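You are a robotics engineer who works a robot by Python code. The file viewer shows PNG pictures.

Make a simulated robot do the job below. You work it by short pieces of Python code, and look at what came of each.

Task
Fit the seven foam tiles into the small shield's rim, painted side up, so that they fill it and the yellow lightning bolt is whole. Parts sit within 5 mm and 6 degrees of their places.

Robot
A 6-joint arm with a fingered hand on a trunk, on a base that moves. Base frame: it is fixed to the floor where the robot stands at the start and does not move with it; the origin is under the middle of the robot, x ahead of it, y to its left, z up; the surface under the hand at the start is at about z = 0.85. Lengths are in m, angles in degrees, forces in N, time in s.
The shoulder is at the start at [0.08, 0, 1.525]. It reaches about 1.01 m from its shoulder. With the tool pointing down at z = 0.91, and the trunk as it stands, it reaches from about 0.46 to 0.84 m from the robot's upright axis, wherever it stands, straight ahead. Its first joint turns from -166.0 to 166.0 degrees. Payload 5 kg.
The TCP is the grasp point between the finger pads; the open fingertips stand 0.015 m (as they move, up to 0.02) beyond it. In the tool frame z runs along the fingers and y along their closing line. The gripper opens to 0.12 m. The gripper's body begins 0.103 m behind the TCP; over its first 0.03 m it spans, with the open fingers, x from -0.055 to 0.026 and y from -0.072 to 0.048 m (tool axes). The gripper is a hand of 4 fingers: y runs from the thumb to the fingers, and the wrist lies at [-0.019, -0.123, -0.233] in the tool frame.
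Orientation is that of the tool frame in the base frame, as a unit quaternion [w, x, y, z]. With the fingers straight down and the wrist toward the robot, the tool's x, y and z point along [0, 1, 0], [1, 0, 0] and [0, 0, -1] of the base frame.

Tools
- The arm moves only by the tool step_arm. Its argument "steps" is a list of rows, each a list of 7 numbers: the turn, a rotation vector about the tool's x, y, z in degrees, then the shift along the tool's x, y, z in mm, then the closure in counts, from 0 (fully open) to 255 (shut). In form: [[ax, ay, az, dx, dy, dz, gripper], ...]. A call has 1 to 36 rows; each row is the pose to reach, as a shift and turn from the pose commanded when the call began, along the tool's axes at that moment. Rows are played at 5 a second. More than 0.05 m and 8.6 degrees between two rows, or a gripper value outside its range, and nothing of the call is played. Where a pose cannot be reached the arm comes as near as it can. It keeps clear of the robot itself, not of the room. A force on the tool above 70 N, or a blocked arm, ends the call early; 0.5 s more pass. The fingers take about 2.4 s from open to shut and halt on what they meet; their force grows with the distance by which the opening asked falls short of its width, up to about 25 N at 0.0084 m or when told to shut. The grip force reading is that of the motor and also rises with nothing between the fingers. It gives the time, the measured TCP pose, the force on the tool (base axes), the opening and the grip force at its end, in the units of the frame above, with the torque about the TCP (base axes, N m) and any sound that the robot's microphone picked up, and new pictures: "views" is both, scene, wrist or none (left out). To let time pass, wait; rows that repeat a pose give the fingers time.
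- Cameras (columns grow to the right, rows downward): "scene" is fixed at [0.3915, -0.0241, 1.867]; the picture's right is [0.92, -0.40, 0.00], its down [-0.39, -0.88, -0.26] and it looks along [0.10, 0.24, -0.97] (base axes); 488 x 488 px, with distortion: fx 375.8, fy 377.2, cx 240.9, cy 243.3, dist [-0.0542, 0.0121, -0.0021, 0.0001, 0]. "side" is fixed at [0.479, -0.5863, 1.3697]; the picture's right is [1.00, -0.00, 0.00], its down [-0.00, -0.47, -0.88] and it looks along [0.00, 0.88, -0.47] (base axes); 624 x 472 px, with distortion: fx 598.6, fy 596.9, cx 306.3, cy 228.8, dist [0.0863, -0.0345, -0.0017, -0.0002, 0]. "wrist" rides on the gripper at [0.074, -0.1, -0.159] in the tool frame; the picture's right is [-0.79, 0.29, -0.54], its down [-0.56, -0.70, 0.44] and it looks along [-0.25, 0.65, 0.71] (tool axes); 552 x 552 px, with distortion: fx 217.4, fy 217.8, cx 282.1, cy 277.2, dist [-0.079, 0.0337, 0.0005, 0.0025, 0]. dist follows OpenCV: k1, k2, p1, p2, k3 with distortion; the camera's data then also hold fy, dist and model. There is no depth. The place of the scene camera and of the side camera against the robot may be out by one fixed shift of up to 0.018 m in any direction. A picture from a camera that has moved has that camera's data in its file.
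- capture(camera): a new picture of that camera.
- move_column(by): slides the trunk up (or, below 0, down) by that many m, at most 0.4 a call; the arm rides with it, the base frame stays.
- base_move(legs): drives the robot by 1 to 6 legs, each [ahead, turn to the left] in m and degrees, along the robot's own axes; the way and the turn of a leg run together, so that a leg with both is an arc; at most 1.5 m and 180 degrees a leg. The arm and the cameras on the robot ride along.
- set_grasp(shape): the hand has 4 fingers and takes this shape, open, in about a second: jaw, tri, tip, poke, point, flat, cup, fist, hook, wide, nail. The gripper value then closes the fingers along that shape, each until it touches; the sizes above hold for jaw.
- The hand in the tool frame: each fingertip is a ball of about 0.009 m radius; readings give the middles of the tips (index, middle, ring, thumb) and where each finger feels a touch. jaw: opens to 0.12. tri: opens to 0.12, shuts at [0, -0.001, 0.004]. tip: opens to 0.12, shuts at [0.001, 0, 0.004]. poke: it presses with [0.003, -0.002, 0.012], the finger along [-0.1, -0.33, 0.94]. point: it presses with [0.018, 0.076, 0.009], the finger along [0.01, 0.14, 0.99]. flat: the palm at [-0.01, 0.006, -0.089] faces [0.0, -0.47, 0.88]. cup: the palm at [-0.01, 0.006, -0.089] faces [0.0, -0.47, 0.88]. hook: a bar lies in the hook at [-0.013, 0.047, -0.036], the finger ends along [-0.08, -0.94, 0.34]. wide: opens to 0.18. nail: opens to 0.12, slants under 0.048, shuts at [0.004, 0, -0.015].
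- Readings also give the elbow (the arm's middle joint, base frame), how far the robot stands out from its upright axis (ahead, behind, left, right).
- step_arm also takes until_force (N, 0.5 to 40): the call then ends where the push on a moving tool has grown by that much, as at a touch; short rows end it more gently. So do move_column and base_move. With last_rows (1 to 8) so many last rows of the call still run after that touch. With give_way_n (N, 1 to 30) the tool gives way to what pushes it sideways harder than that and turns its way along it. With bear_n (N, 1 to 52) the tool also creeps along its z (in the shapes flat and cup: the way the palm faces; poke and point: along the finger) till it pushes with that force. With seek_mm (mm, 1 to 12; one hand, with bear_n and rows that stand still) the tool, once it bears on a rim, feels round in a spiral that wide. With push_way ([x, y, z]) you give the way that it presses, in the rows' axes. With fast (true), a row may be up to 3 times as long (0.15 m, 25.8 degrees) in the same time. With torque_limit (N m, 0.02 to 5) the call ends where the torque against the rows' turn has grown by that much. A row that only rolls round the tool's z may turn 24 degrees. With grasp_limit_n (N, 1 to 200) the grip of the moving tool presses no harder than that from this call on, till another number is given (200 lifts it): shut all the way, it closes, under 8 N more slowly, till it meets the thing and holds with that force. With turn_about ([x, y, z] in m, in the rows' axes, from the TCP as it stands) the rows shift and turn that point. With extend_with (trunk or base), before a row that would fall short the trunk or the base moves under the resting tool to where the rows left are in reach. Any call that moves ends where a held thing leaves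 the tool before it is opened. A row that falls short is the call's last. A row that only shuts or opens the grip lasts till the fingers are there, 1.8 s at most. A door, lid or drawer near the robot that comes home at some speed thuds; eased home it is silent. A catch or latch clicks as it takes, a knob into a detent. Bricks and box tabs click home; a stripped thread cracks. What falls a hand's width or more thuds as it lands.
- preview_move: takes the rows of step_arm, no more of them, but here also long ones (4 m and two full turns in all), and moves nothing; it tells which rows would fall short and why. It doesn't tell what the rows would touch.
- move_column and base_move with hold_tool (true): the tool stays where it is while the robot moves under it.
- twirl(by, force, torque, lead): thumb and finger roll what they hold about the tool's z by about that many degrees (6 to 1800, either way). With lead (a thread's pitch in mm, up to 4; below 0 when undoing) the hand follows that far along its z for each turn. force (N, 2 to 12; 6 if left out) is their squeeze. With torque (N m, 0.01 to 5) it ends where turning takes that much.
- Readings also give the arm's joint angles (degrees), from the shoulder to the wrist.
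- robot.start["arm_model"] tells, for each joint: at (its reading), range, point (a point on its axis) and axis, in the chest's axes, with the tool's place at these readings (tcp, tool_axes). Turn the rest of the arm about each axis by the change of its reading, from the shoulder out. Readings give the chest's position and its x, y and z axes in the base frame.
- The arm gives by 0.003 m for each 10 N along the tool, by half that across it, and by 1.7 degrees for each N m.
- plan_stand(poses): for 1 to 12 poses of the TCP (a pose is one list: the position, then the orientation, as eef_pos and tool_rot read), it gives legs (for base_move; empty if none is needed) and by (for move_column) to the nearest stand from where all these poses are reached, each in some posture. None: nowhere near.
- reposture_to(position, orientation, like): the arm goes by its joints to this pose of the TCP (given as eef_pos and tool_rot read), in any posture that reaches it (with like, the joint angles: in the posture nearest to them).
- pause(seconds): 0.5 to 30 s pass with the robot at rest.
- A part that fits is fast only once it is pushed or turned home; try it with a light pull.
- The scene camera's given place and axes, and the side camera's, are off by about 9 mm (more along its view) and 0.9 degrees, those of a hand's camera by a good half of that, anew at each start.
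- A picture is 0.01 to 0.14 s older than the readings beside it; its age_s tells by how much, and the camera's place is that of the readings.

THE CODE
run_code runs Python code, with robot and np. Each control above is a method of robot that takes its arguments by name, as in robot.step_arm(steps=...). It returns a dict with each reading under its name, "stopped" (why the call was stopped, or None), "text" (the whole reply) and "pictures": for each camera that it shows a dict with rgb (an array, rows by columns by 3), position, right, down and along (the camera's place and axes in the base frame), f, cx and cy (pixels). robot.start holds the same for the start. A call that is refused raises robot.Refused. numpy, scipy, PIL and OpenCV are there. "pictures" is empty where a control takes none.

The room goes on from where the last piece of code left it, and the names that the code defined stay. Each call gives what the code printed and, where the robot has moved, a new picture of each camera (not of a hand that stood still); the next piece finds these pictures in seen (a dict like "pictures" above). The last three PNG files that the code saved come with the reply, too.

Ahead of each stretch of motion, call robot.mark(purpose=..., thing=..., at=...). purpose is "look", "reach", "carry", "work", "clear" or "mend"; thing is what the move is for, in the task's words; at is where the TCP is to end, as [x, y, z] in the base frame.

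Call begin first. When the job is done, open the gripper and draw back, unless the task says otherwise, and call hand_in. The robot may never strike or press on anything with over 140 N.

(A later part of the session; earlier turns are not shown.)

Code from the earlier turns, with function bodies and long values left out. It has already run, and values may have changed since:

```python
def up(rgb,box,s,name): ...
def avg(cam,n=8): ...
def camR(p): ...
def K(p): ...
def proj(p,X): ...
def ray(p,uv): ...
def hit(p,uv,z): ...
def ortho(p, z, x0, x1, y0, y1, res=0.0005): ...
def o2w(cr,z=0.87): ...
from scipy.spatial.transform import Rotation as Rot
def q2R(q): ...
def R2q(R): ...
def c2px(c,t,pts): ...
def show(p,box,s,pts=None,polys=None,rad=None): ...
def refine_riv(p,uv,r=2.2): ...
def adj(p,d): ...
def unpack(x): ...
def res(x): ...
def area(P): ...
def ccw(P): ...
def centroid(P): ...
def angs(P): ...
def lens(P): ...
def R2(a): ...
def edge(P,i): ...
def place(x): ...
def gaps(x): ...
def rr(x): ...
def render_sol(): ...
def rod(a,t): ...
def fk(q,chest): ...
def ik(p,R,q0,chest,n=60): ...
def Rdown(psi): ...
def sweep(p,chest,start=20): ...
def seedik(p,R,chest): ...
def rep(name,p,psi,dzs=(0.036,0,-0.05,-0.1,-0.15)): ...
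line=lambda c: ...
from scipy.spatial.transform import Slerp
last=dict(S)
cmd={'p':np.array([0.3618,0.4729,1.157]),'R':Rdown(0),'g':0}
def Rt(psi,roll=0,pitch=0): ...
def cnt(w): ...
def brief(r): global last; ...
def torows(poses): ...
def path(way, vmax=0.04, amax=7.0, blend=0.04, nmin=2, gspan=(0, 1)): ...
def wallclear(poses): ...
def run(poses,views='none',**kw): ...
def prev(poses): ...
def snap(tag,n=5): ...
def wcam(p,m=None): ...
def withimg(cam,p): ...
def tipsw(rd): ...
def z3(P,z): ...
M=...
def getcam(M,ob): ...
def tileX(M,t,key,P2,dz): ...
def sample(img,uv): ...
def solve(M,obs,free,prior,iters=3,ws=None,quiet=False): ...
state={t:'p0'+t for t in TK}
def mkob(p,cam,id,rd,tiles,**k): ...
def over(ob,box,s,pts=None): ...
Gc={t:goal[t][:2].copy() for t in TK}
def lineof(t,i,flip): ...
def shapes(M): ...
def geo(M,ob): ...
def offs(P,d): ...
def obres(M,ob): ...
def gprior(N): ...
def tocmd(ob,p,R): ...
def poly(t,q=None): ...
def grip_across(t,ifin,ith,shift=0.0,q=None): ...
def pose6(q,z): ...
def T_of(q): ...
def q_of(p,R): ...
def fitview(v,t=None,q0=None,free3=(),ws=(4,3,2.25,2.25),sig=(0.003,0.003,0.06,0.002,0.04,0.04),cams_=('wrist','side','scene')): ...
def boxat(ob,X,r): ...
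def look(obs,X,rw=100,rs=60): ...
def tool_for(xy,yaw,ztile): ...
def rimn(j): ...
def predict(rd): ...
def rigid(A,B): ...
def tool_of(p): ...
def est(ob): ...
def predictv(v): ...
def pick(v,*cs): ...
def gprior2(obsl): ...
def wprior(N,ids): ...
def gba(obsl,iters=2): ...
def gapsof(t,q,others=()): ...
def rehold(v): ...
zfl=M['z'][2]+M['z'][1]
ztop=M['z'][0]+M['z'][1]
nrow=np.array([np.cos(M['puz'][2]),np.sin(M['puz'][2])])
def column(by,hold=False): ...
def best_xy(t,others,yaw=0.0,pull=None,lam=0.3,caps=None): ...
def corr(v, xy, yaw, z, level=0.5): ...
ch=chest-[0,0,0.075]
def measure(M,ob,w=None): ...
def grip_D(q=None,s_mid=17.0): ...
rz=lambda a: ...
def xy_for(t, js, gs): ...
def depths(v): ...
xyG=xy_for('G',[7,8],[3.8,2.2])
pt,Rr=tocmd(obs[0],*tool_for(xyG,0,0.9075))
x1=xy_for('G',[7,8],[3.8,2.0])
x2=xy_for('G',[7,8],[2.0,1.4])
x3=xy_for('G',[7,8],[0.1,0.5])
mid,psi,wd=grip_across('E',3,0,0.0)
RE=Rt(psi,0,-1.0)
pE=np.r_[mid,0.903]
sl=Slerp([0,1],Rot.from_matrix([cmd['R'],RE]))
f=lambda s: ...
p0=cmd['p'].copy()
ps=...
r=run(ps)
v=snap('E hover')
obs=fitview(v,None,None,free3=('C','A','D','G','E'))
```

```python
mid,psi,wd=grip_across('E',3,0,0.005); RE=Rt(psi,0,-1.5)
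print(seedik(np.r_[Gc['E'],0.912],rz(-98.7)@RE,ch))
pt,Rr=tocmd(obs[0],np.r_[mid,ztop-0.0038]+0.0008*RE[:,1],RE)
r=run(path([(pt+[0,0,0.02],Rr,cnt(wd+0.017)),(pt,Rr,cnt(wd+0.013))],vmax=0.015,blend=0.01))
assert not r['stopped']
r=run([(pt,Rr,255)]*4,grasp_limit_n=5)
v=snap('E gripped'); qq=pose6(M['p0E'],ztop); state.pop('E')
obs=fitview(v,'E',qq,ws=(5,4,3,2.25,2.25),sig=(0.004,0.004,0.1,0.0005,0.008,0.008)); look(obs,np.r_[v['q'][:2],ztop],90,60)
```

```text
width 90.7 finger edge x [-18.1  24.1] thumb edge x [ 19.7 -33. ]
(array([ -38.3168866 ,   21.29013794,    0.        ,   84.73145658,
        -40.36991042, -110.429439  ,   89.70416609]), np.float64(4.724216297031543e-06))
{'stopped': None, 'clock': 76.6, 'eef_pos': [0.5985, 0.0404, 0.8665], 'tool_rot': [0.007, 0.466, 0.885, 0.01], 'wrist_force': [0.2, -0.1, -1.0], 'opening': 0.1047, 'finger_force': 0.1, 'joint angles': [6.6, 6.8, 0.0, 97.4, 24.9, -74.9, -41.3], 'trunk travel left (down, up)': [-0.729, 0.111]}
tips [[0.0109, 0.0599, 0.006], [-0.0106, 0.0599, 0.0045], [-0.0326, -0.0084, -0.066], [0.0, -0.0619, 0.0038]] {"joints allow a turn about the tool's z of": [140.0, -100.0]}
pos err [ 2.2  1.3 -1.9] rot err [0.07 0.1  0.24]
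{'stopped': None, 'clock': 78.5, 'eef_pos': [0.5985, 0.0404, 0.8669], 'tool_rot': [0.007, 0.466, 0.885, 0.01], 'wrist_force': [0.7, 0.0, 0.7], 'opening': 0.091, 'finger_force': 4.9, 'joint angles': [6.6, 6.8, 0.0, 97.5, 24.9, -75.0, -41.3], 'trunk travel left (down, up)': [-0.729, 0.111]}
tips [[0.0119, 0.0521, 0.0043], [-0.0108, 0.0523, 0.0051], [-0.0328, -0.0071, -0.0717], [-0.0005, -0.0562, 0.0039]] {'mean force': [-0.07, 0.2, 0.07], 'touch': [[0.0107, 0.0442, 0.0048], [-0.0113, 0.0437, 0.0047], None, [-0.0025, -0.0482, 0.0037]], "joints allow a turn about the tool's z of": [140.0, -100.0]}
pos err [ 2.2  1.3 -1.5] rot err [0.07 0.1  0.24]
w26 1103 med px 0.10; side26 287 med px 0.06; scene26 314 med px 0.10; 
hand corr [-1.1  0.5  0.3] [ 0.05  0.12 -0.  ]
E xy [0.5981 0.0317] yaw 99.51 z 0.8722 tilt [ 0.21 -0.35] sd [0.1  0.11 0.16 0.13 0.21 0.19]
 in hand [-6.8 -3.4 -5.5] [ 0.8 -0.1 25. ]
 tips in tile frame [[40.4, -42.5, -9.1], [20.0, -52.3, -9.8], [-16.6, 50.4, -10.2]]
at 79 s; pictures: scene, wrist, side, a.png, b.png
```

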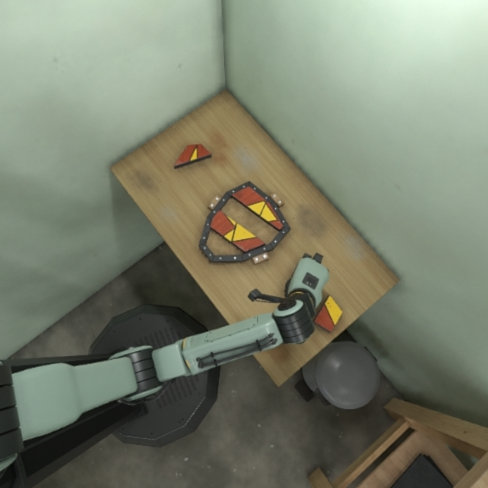

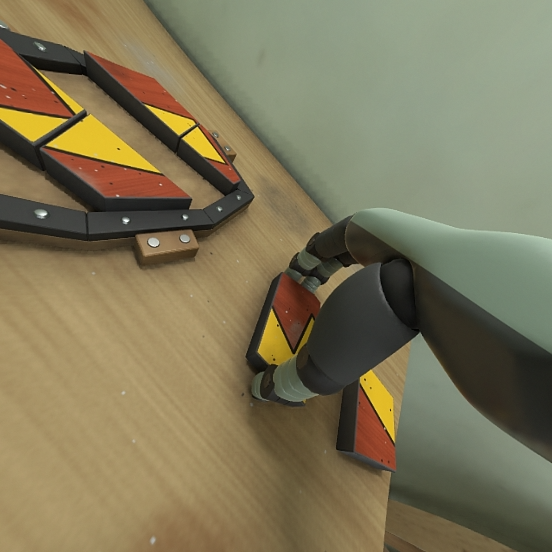

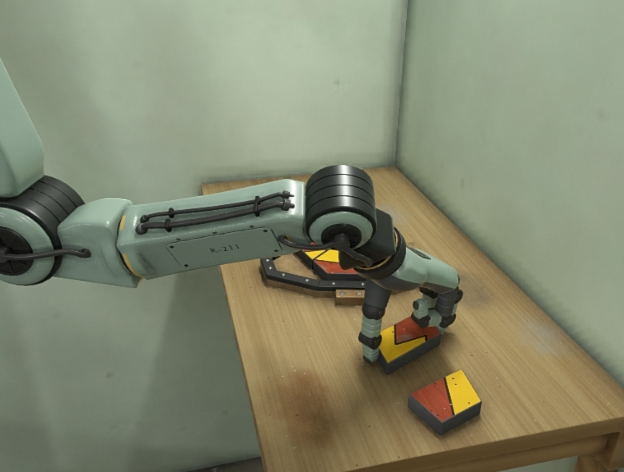

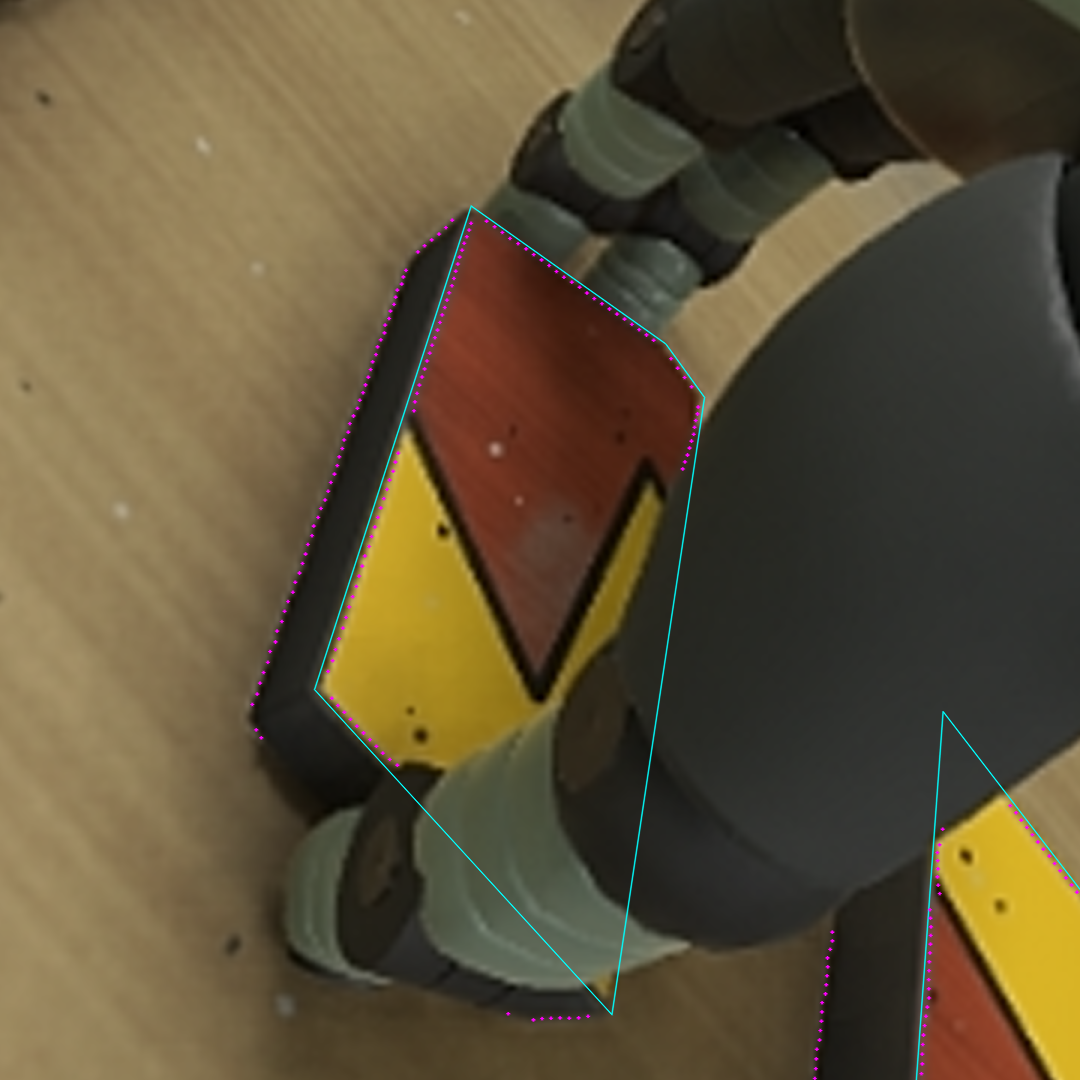

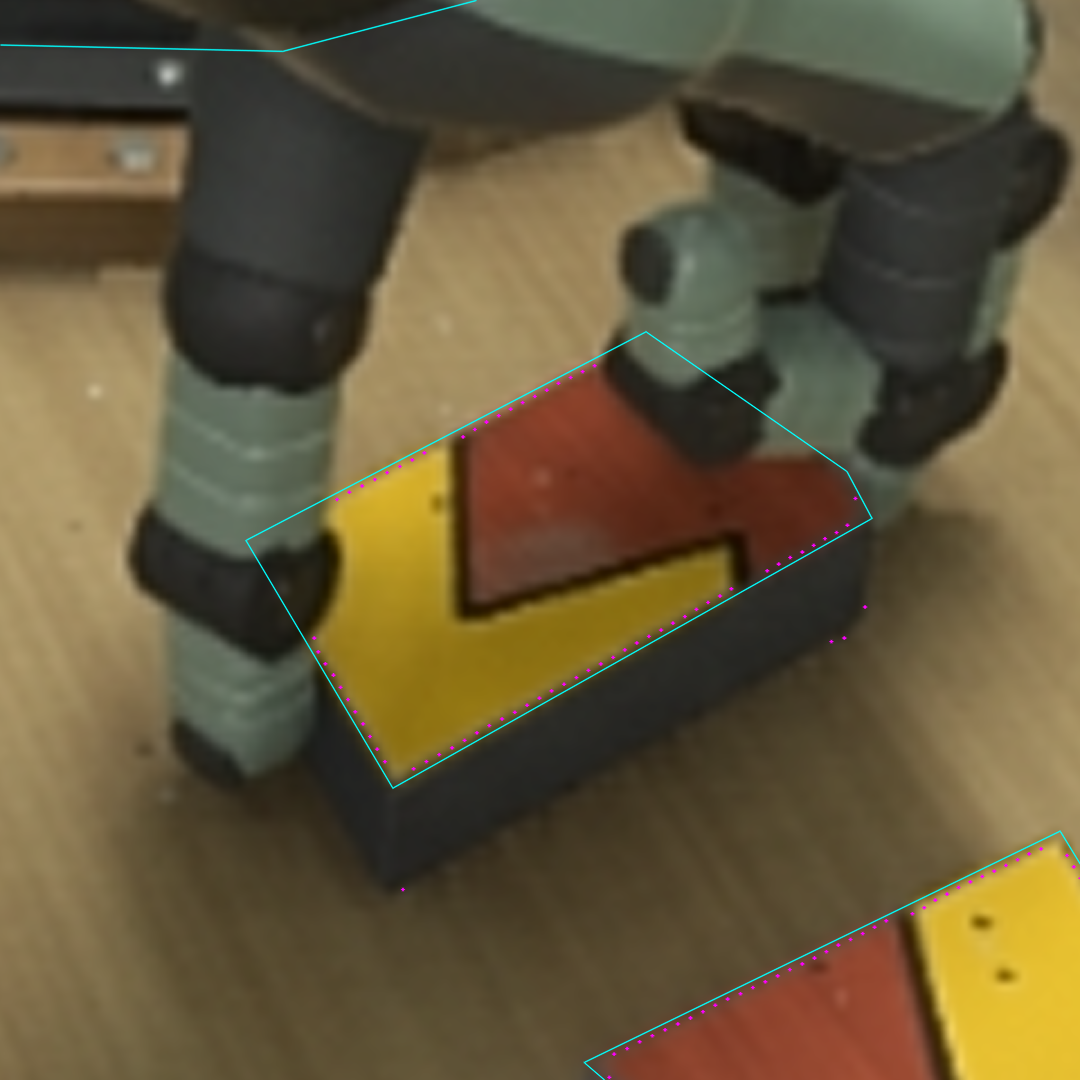

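```python
arow=np.array([-nrow[1],nrow[0]])
xyE=Gc['E']+0.0004*nrow+0.0018*arow; yawE=np.radians(0.3); print(gapsof('E',np.r_[xyE,yawE],['C','D','G']))
pt,Rr=tocmd(obs[0],*tool_for(xyE,yawE,0.908))
robot.mark(purpose='carry',thing='foam tile E into the shield rim',at=[float(x) for x in tool_for(Gc['E'],0,zfl+0.006)[0]])
p0=cmd['p'].copy(); sl=Slerp([0,1],Rot.from_matrix([cmd['R'],Rr])); f=lambda s:sl(s).as_matrix()
ps=path([(p0+[0,0.003,0.028],f(0.01),255),(p0+[-0.006,0.035,0.046],f(0.2),255),(np.r_[pt[:2],p0[2]+0.044],f(0.99),255),(pt,Rr,255)],vmax=0.018,amax=7,blend=0.02)
print(len(ps),wallclear(ps)); prev(ps)
r=run(ps)
if not r['stopped']:
    v=snap('E over goal'); obs=fitview(v,'E',predictv(v),free3=('C','D','G'),sig=(0.003,0.003,0.06,0.002,0.012,0.012))
    print('off goal',((v['q'][:2]-Gc['E'])*1e3).round(1),gapsof('E',v['q'],['C','D','G']))
look(obs,np.r_[v['q'][:2],0.885],130,70)
```

```text
{'L2C': [1.5, 1.3], 'r4': [2.6, 2.6], 'r5': [2.6, 2.8], 'L3D': [1.3, 1.3], 'L3G': [1.6, 1.8]}
18 [0.241 0.133]
every row is in reach
fingertips at the last pose, as now bent (base frame): [[0.602, 0.173, 0.899], [0.582, 0.164, 0.9], [0.537, 0.21, 0.976], [0.546, 0.266, 0.899]]
{'stopped': None, 'clock': 82.6, 'eef_pos': [0.5704, 0.2166, 0.9041], 'tool_rot': [0.007, 0.976, 0.218, 0.001], 'wrist_force': [-0.2, -0.6, 0.2], 'opening': 0.092, 'finger_force': 4.9, 'joint angles': [-37.6, 22.2, 0.0, 82.3, -39.4, -109.0, 90.5], 'trunk travel left (down, up)': [-0.729, 0.111]}
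tips [[0.0113, 0.0507, 0.0046], [-0.0115, 0.0516, 0.0055], [-0.0332, -0.0063, -0.0757], [-0.0005, -0.0562, 0.0039]] {'touch': [[0.011, 0.0444, 0.005], [-0.0108, 0.0439, 0.0045], None, [-0.0009, -0.05, 0.0033]], "joints allow a turn about the tool's z of": [10.0, -200.0]}
pos err [ 2.2  0.8 -0.1] rot err [ 0.27 -0.1   0.17]
w27 963 med px 0.11; side27 487 med px 0.08; scene27 176 med px 0.07; 
hand corr [-0.7  0.5  0.6] [0.11 0.02 0.01]
E xy [0.5617 0.2173] yaw 0.18 z 0.9098 tilt [0.18 0.04] sd [0.13 0.23 0.18 0.17 0.27 0.38]
 in hand [-6.6 -4.4 -5.4] [ 0.9 -0.1 25.1]
 tips in tile frame [[39.6, -42.4, -9.2], [19.4, -52.9, -10.0], [-16.4, 49.4, -10.2]]
C off goal [1. 0.] yaw 0.45 sd [0.15 0.2  0.5 ]
D off goal [-0.2 -0.1] yaw 0.78 sd [0.11 0.16 0.17]
G off goal [-0.2  0. ] yaw -0.24 sd [0.12 0.09 0.13]
off goal [-0.3  2.9] {'L2C': [2.3, 1.9], 'r4': [3.7, 3.7], 'r5': [3.5, 3.6], 'L3D': [0.9, 0.2], 'L3G': [0.4, 0.5]}
at 83 s; pictures: scene, wrist, side, a.png, b.png
```

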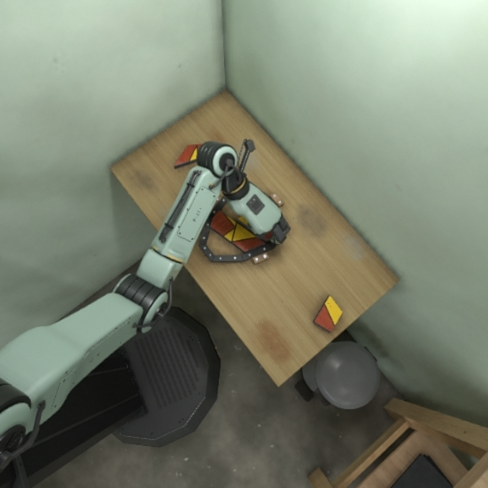

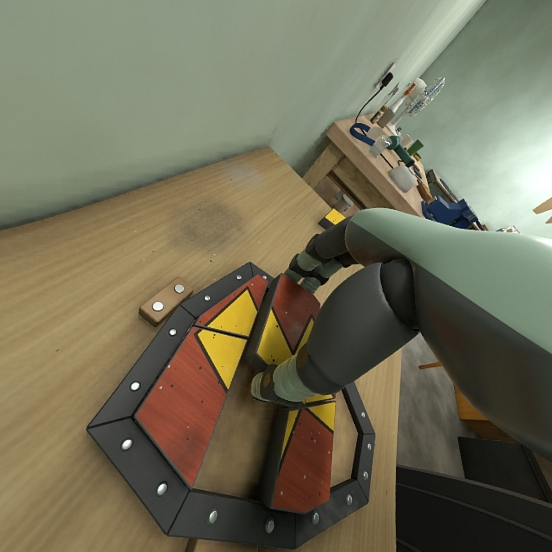

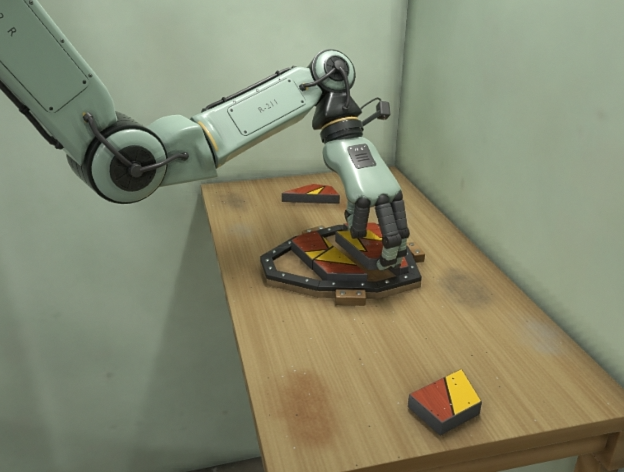

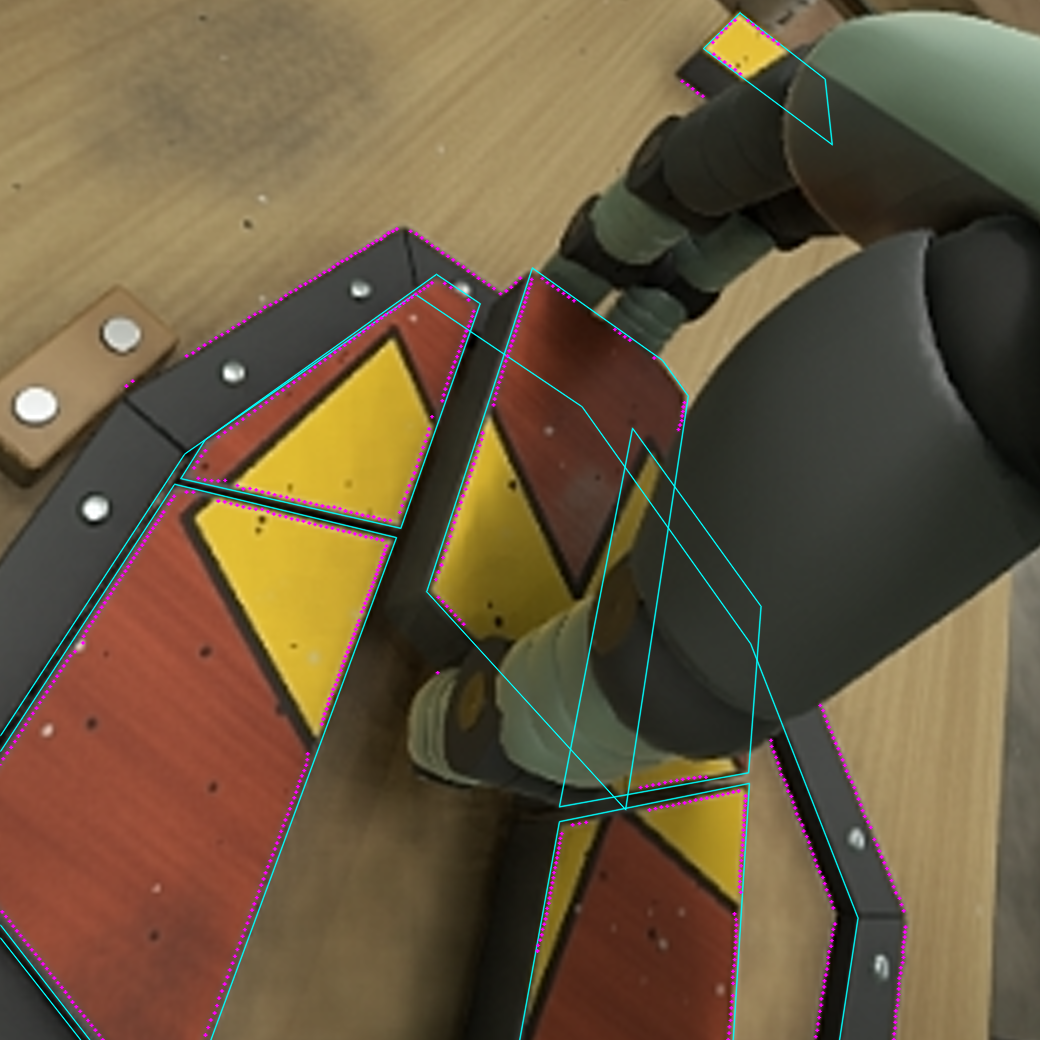

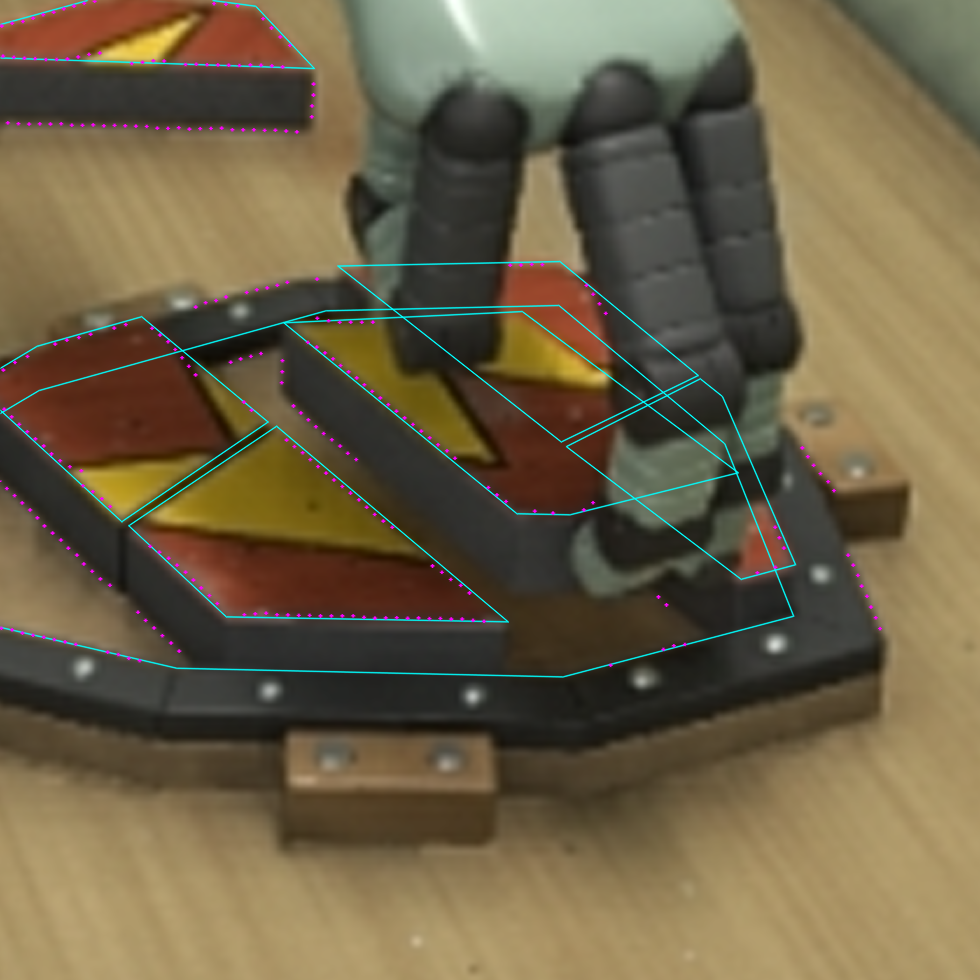

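```python
xy=Gc['E']+0.0003*nrow+0.0016*arow; yw=np.radians(0.45); print(gapsof('E',np.r_[xy,yw],['C','D','G']))
xy2=Gc['E']+0.0002*nrow+0.0003*arow
r=run([(*corr(v,xy,yw,z),255) for z in(0.907,0.9045,0.902,0.898,0.894)]+[(*corr(v,(xy+xy2)/2,yw,0.8915),255),(*corr(v,xy2,yw,0.8903),255)],until_force=2.5)
v=snap('E down'); obs=fitview(v,'E',predictv(v),free3=('C','D','G'),sig=(0.003,0.003,0.06,0.002,0.012,0.012)); look(obs,np.r_[Gc['E'],0.885],130,70)
print('off goal',((v['q'][:2]-Gc['E'])*1e3).round(1),gapsof('E',v['q'],['C','D','G']))
```

```text
{'L2C': [1.2, 1.2], 'r4': [2.3, 2.4], 'r5': [2.3, 2.7], 'L3D': [1.5, 1.1], 'L3G': [1.3, 1.5]}
{'stopped': None, 'clock': 84.4, 'eef_pos': [0.5708, 0.2137, 0.8847], 'tool_rot': [0.006, 0.976, 0.219, 0.0], 'wrist_force': [-0.4, 0.1, 0.1], 'opening': 0.092, 'finger_force': 4.5, 'joint angles': [-37.3, 21.8, 0.0, 79.7, -38.7, -106.6, 92.2], 'trunk travel left (down, up)': [-0.729, 0.111]}
tips [[0.0113, 0.0507, 0.0046], [-0.0115, 0.0516, 0.0055], [-0.0332, -0.0063, -0.0757], [-0.0005, -0.0562, 0.0039]] {'touch': [[0.0106, 0.0437, 0.0047], [-0.0118, 0.0442, 0.0062], None, [-0.002, -0.0488, 0.0027]], "joints allow a turn about the tool's z of": [20.0, -220.0]}
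pos err [ 2.2  0.4 -0.1] rot err [0.45 0.06 0.01]
w28 1009 med px 0.11; side28 450 med px 0.07; scene28 186 med px 0.09; 
hand corr [0.1 1.  1. ] [0.21 0.07 0.07]
E xy [0.5631 0.2152] yaw 0.37 z 0.8901 tilt [0.02 0.18] sd [0.16 0.22 0.25 0.17 0.31 0.48]
 in hand [-6.7 -4.2 -5.3] [ 0.8 -0.1 25. ]
 tips in tile frame [[39.6, -42.3, -9.1], [19.3, -52.7, -10.0], [-16.3, 49.6, -10.0]]
C off goal [ 0.7 -0.1] yaw 0.05 sd [0.16 0.19 0.42]
D off goal [0.1 0.1] yaw 0.45 sd [0.12 0.16 0.19]
G off goal [-0.1  0.2] yaw -0.12 sd [0.11 0.07 0.12]
off goal [1.1 0.8] {'L2C': [2.3, 2.9], 'r4': [1.6, 1.7], 'r5': [1.0, 1.2], 'L3D': [0.7, 0.6], 'L3G': [0.6, 0.7]}
at 84 s; pictures: scene, wrist, side, a.png, b.png
```

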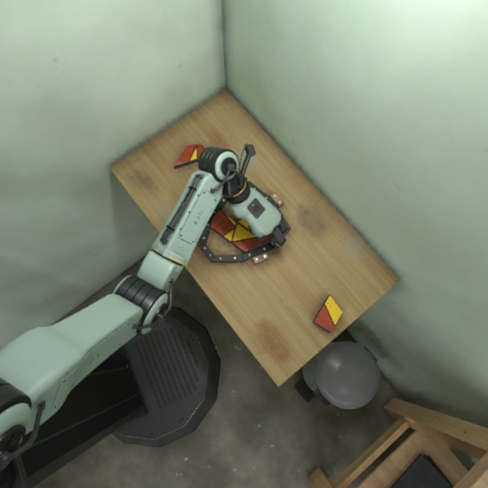

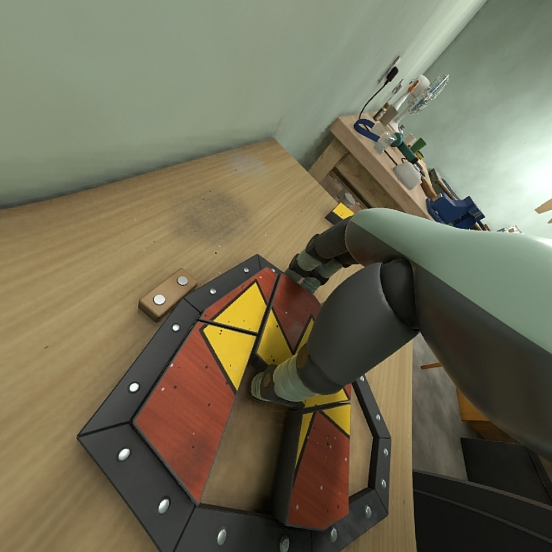

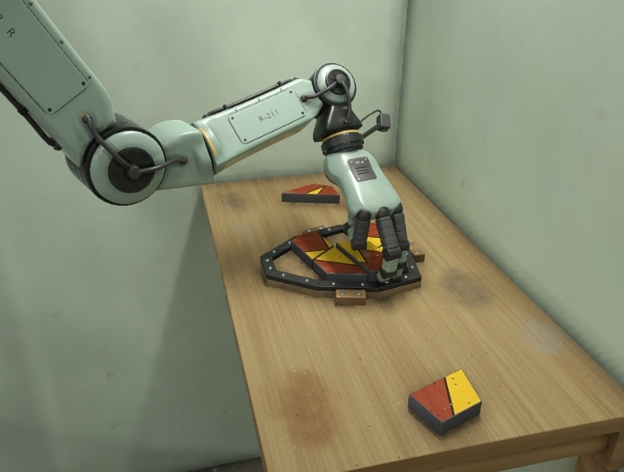

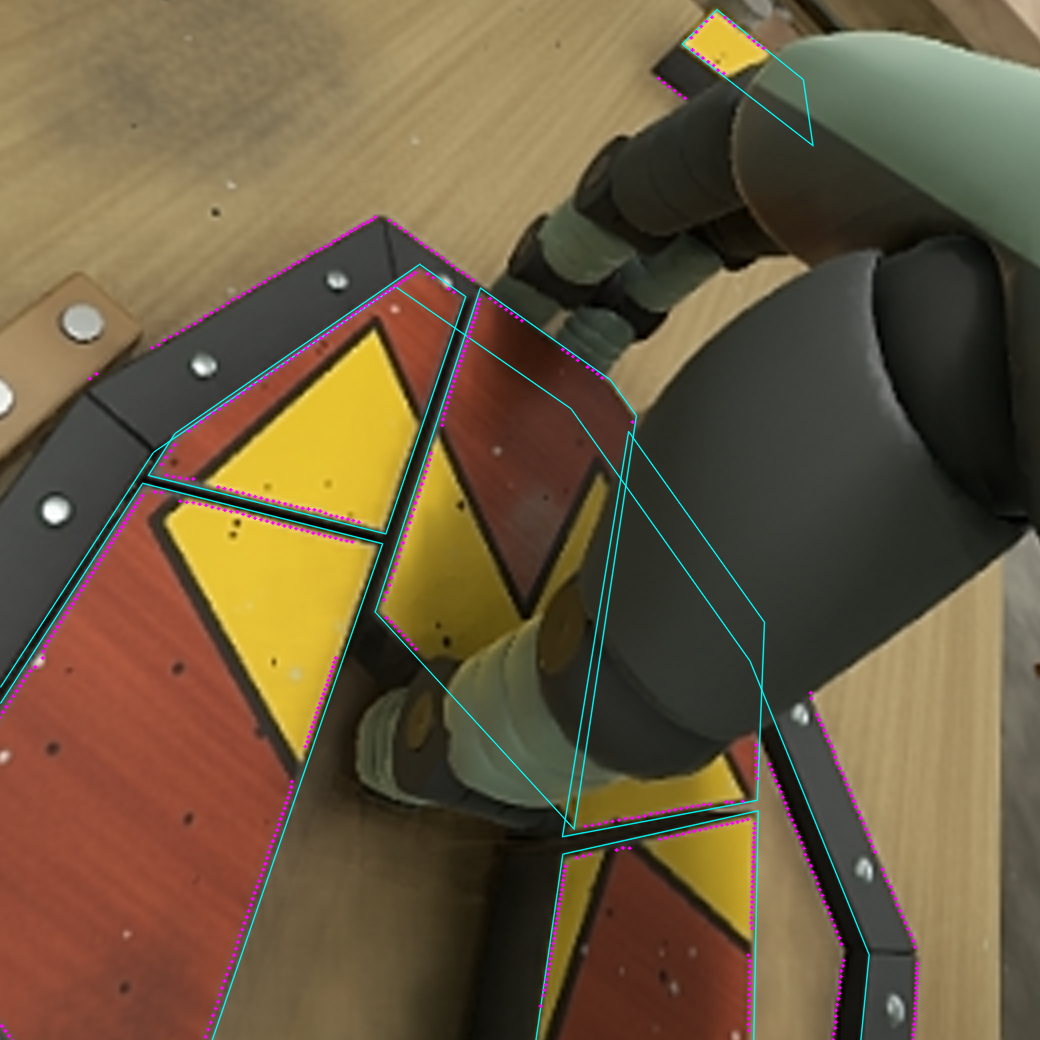

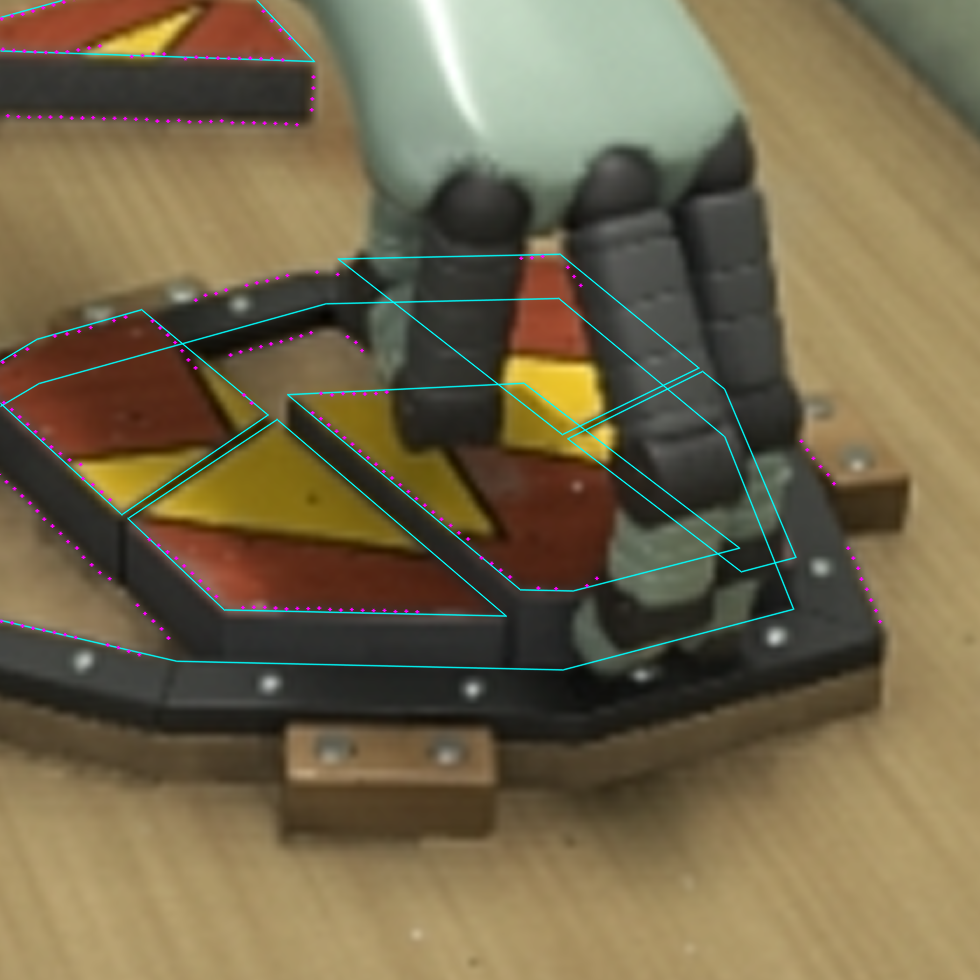

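```python
robot.mark(purpose='clear',thing='foam tile E',at=[float(cmd['p'][0]),float(cmd['p'][1]),0.92])
qE=v['q'].copy()
r=run([(cmd['p']-0.0004*np.r_[nrow,0],cmd['R'],255),(cmd['p']-0.0004*np.r_[nrow,0],cmd['R'],cnt(0.104))])
v=snap('E released'); obs=fitview(v,'E',np.r_[qE[:3],zfl,0,0],free3=('C','D','G'),sig=(0.003,0.003,0.06,0.003,0.05,0.05)); look(obs,np.r_[Gc['E'],0.885],130,70)
print('off goal',((v['q'][:2]-Gc['E'])*1e3).round(1),gapsof('E',v['q'],['C','D','G']))
```

```text
{'stopped': None, 'clock': 86.1, 'eef_pos': [0.5691, 0.2132, 0.8851], 'tool_rot': [0.006, 0.976, 0.219, 0.001], 'wrist_force': [-0.3, -0.3, 0.9], 'opening': 0.1041, 'finger_force': 0.0, 'joint angles': [-37.4, 21.6, 0.0, 80.1, -38.7, -106.6, 92.2], 'trunk travel left (down, up)': [-0.729, 0.111]}
tips [[0.0113, 0.06, 0.0047], [-0.01, 0.0594, 0.0047], [-0.0324, -0.0088, -0.0714], [0.0001, -0.0617, 0.0043]] {"joints allow a turn about the tool's z of": [20.0, -220.0]}
pos err [0.9 0.1 0.3] rot err [ 0.48 -0.05  0.01]
w29 1120 med px 0.11; side29 434 med px 0.08; scene29 188 med px 0.08; 
hand corr [ 1. -1. -0.] [0.16 0.01 0.01]
E xy [0.5615 0.2149] yaw 0.26 z 0.8840 tilt [ 0.21 -0.61] sd [0.16 0.19 0.26 0.2  0.25 0.44]
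 in hand [-7.  -4.6  0.8] [ 0.8  0.6 25.1]
 tips in tile frame [[44.0, -50.8, -3.4], [24.5, -59.3, -3.1], [-17.9, 54.6, -4.2]]
C off goal [ 0.2 -0.3] yaw -0.20 sd [0.15 0.17 0.35]
D off goal [0.2 0.2] yaw 0.42 sd [0.11 0.14 0.16]
G off goal [0.  0.2] yaw -0.04 sd [0.11 0.07 0.11]
off goal [-0.5  0.5] {'L2C': [1.2, 2.0], 'r4': [1.3, 1.4], 'r5': [1.4, 1.6], 'L3D': [2.3, 2.1], 'L3G': [2.2, 2.2]}
at 86 s; pictures: scene, wrist, side, a.png, b.png
```

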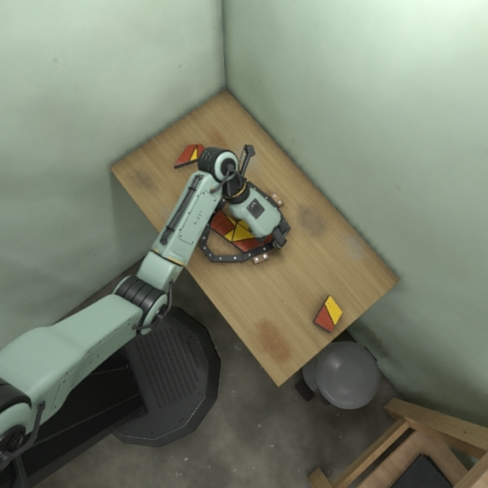

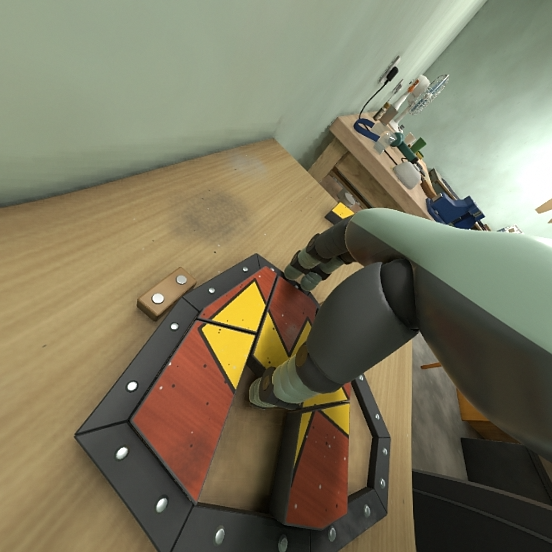

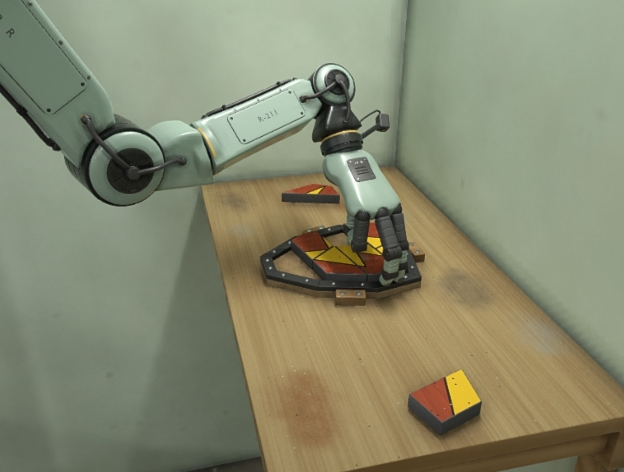

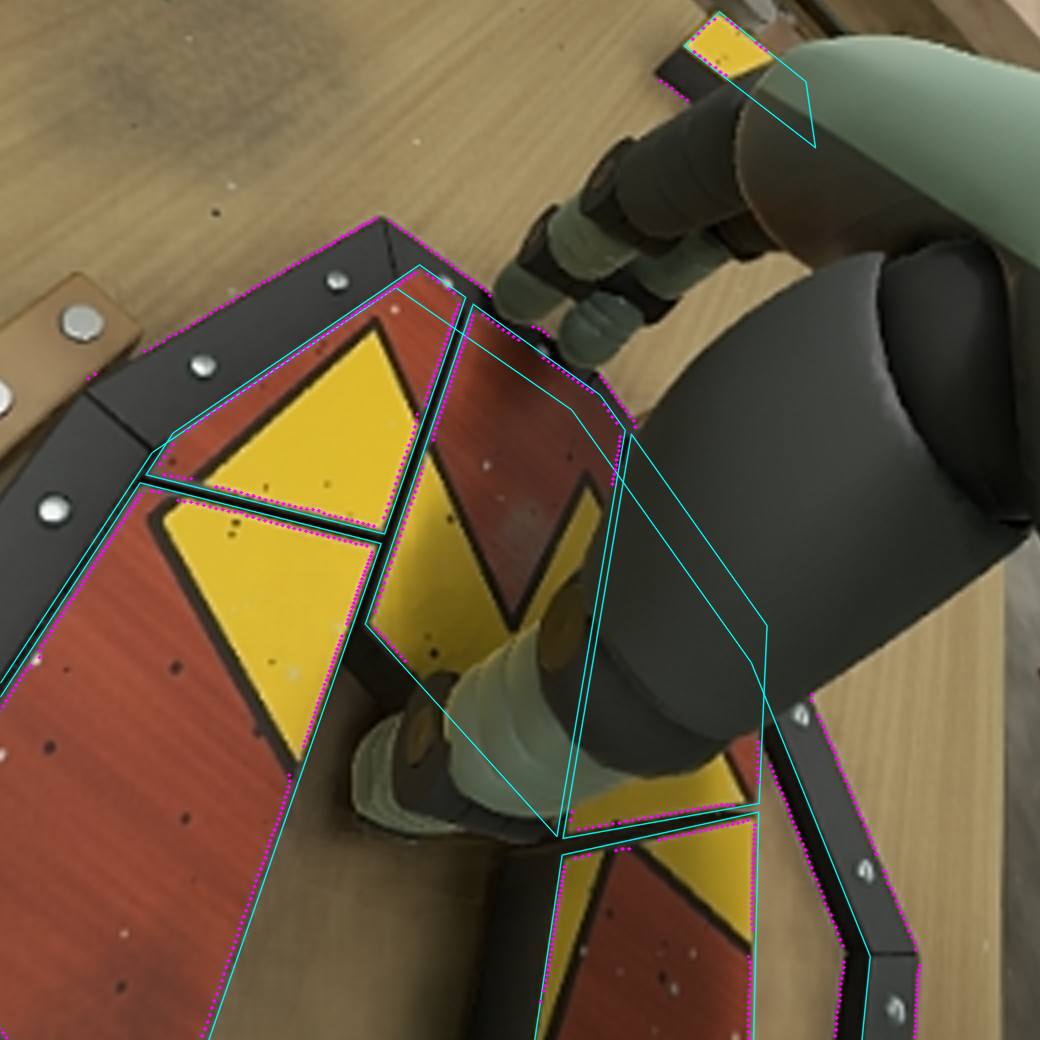

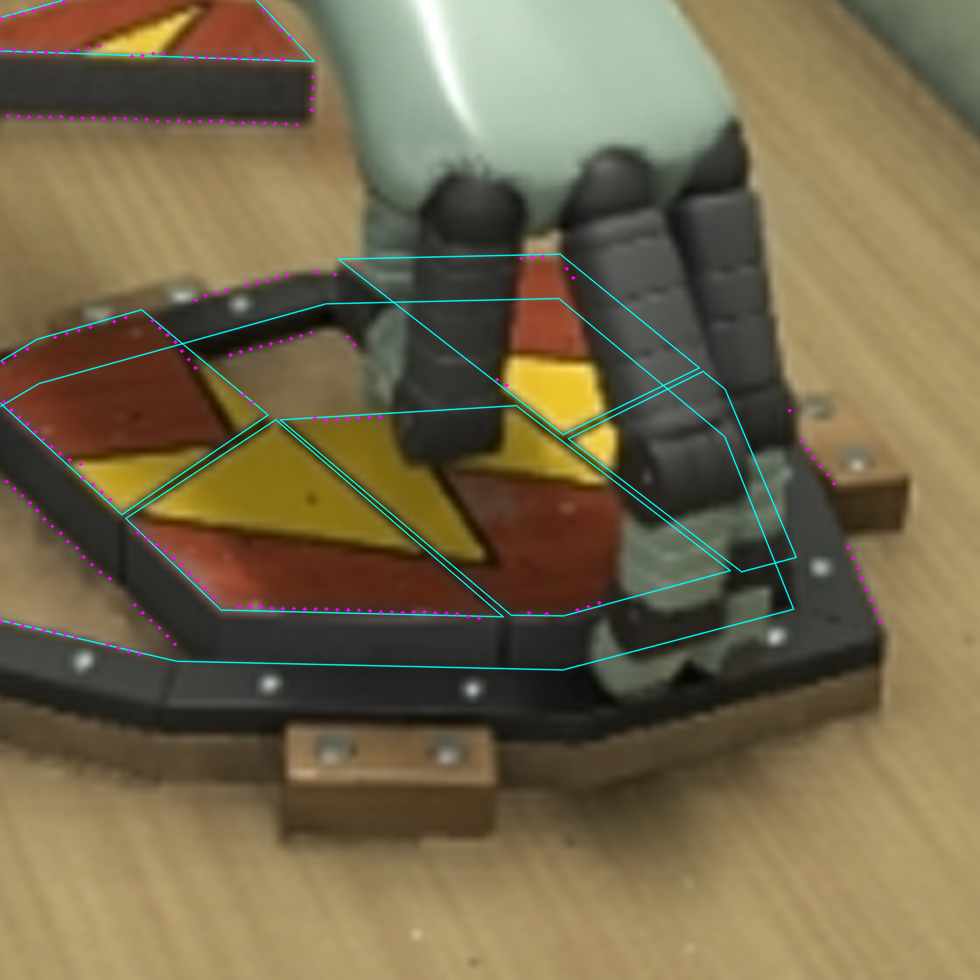

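```python
M['pfE']=v['q'][:3].copy(); state['E']='pfE'
mid,psi,wd=grip_across('F',3,1,0.0); print(mid,psi)
RF=Rt(psi,0,-1.2); pF=np.r_[mid,0.894]
robot.mark(purpose='reach',thing='foam tile right (F)',at=[float(mid[0]),float(mid[1]),0.869])
p0=cmd['p'].copy(); pm=(p0+pF)/2; pm[2]=0.922
ps=path([(p0+[0,0,0.03],cmd['R'],cnt(0.104)),(pm,Rt(29,0,-1.2),cnt(0.085)),(pF+[0,0.012,0.012],Rt(psi-8,0,-1.2),cnt(0.068)),(pF,RF,cnt(0.068))],vmax=0.02,amax=7.6,blend=0.02)
print(len(ps),wallclear(ps)); prev(ps)
q=np.array(last['joint angles'],float); qs=[]
for p_,R_,g_ in ps: q,e=ik(p_,R_,q,ch); qs.append((round(q[3]),round(q[5]),round(e,4)))
print(qs)
```

```text
width 51.7 finger edge x [-46.5  37.4] thumb edge x [ 35.5 -25.4]
[ 0.63262143 -0.07516897] 122.537219126056
29 [0.243 0.098]
would fall short: row 28, 29 (row 28: joint 5 at its end (1 is at the shoulder); short by 0.002 m and 119.0 degrees; another posture of the arm reaches the last pose; with extend_with the robot looks for a place from which the rows are in reach)
fingertips at the last pose, as now bent (base frame): [[0.593, -0.03, 0.889], [0.612, -0.018, 0.889], [0.668, -0.065, 0.963], [0.667, -0.126, 0.887]]
[(81, -107, np.float64(0.0)), (83, -109, np.float64(0.0)), (86, -109, np.float64(0.0)), (91, -105, np.float64(0.0)), (95, -100, np.float64(0.0)), (99, -96, np.float64(0.0)), (102, -91, np.float64(0.0)), (105, -87, np.float64(0.0)), (107, -83, np.float64(0.0)), (109, -80, np.float64(0.0)), (110, -78, np.float64(0.0)), (110, -76, np.float64(0.0)), (110, -76, np.float64(0.0)), (108, -77, np.float64(0.0)), (107, -79, np.float64(0.0)), (104, -82, np.float64(0.0)), (101, -85, np.float64(0.0)), (97, -88, np.float64(0.0)), (93, -92, np.float64(0.0)), (89, -96, np.float64(0.0)), (84, -99, np.float64(0.0)), (78, -102, np.float64(0.0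)), (73, -106, np.float64(0.0)), (67, -108, np.float64(0.0)), (60, -110, np.float64(0.0)), (53, -112, np.float64(0.0)), (45, -112, np.float64(0.0)), (38, -111, np.float64(0.0)), (35, -111, np.float64(0.0))]
at 86 s; pictures: scene, wrist, side
```

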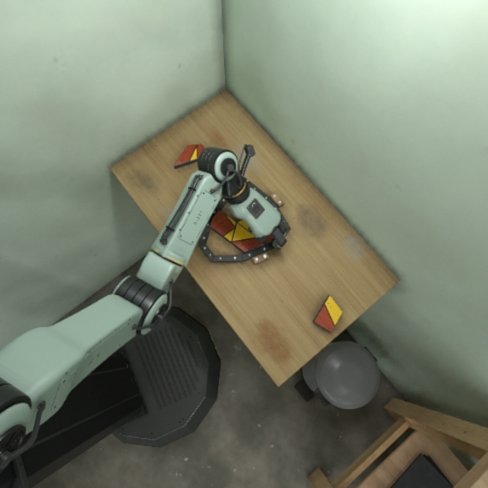

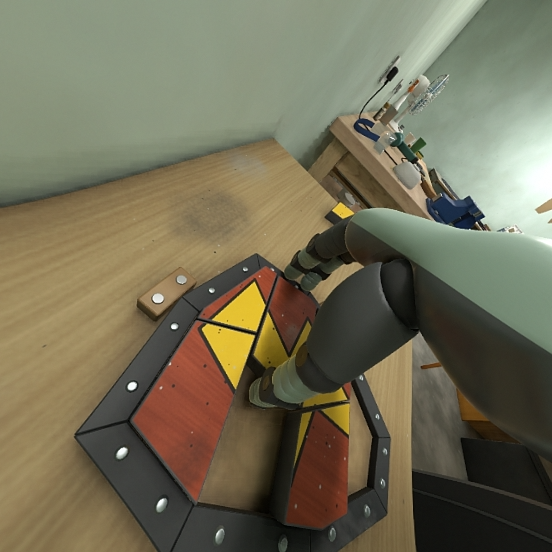

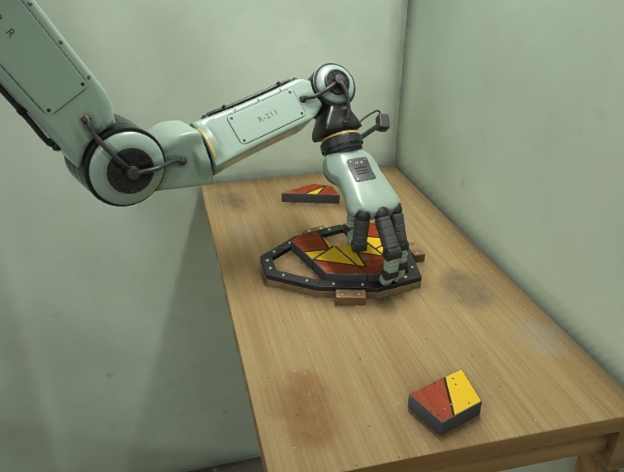

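```python
def torows(poses):
    rows=[]; pv=np.zeros(3)
    for p,R,g in poses:
        rv_=np.degrees(Rot.from_matrix(cmd['R'].T@R).as_rotvec()); n=np.linalg.norm(rv_)
        if n>90:
            alt=rv_*(n-360)/n
            if np.linalg.norm(alt-pv)<np.linalg.norm(rv_-pv): rv_=alt
        pv=rv_
        rows.append([float(x) for x in np.r_[rv_,1000*cmd['R'].T@(p-cmd['p']),round(g)]])
    return rows
txt=robot.preview_move(steps=torows(ps))['text']; print(txt)
if txt.startswith('every row'):
    r=run(ps)
    v=snap('F hover'); obs=fitview(v,None,None,free3=('C','A','D','G','E','F')); look(obs,np.r_[M['p0F'][:2],ztop],90,70)
    print(gapsof('E',M['pfE'],['C','D','G']),gapsof('F',np.r_[Gc['F'],0],['A','G','E']))
```

```text
every row is in reach
fingertips at the last pose, as now bent (base frame): [[0.593, -0.03, 0.889], [0.612, -0.018, 0.889], [0.668, -0.065, 0.963], [0.667, -0.126, 0.887]]
{'stopped': None, 'clock': 92.4, 'eef_pos': [0.6341, -0.0754, 0.8928], 'tool_rot': [-0.005, -0.283, 0.959, 0.013], 'wrist_force': [0.0, 0.1, 1.2], 'opening': 0.0685, 'finger_force': 0.0, 'joint angles': [15.2, 49.6, 0.0, 30.9, 26.3, -109.3, -135.6], 'trunk travel left (down, up)': [-0.729, 0.111]}
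tips [[0.0103, 0.0424, 0.0046], [-0.011, 0.0441, 0.005], [-0.0335, -0.0083, -0.0657], [0.0001, -0.0445, 0.0042]] {"joints allow a turn about the tool's z of": [240.0, -10.0]}
pos err [ 1.5 -0.2 -1.2] rot err [0.26 0.32 0.35]
w30 233 med px 0.09; side30 362 med px 0.09; scene30 259 med px 0.09; 
hand corr [ 0.5 -0.3 -0.2] [-0.   -0.02 -0.1 ]
C off goal [ 0.4 -0.4] yaw 0.37 sd [0.29 0.34 0.77]
A off goal [-0.9 -0.4] yaw 0.98 sd [0.19 0.28 0.48]
D off goal [ 0.6 -0.1] yaw 0.08 sd [0.22 0.68 0.61]
G off goal [0.1 0.7] yaw 0.81 sd [0.42 0.57 0.82]
E off goal [-0.3  0.4] yaw -1.23 sd [1.2  0.37 0.82]
F off goal [ 106. -365.] yaw 94.03 sd [0.1  0.13 0.18]
{'L2C': [3.1, 0.4], 'r4': [1.2, 0.9], 'r5': [1.5, 0.6], 'L3D': [3.5, 2.0], 'L3G': [2.7, 2.2]} {'r0': [0.8, 0.8], 'L2A': [3.5, 2.5], 'X2E': [0.6, 1.7], 'L3G': [2.8, 1.6]}
at 92 s; pictures: scene, wrist, side, a.png, b.png
```

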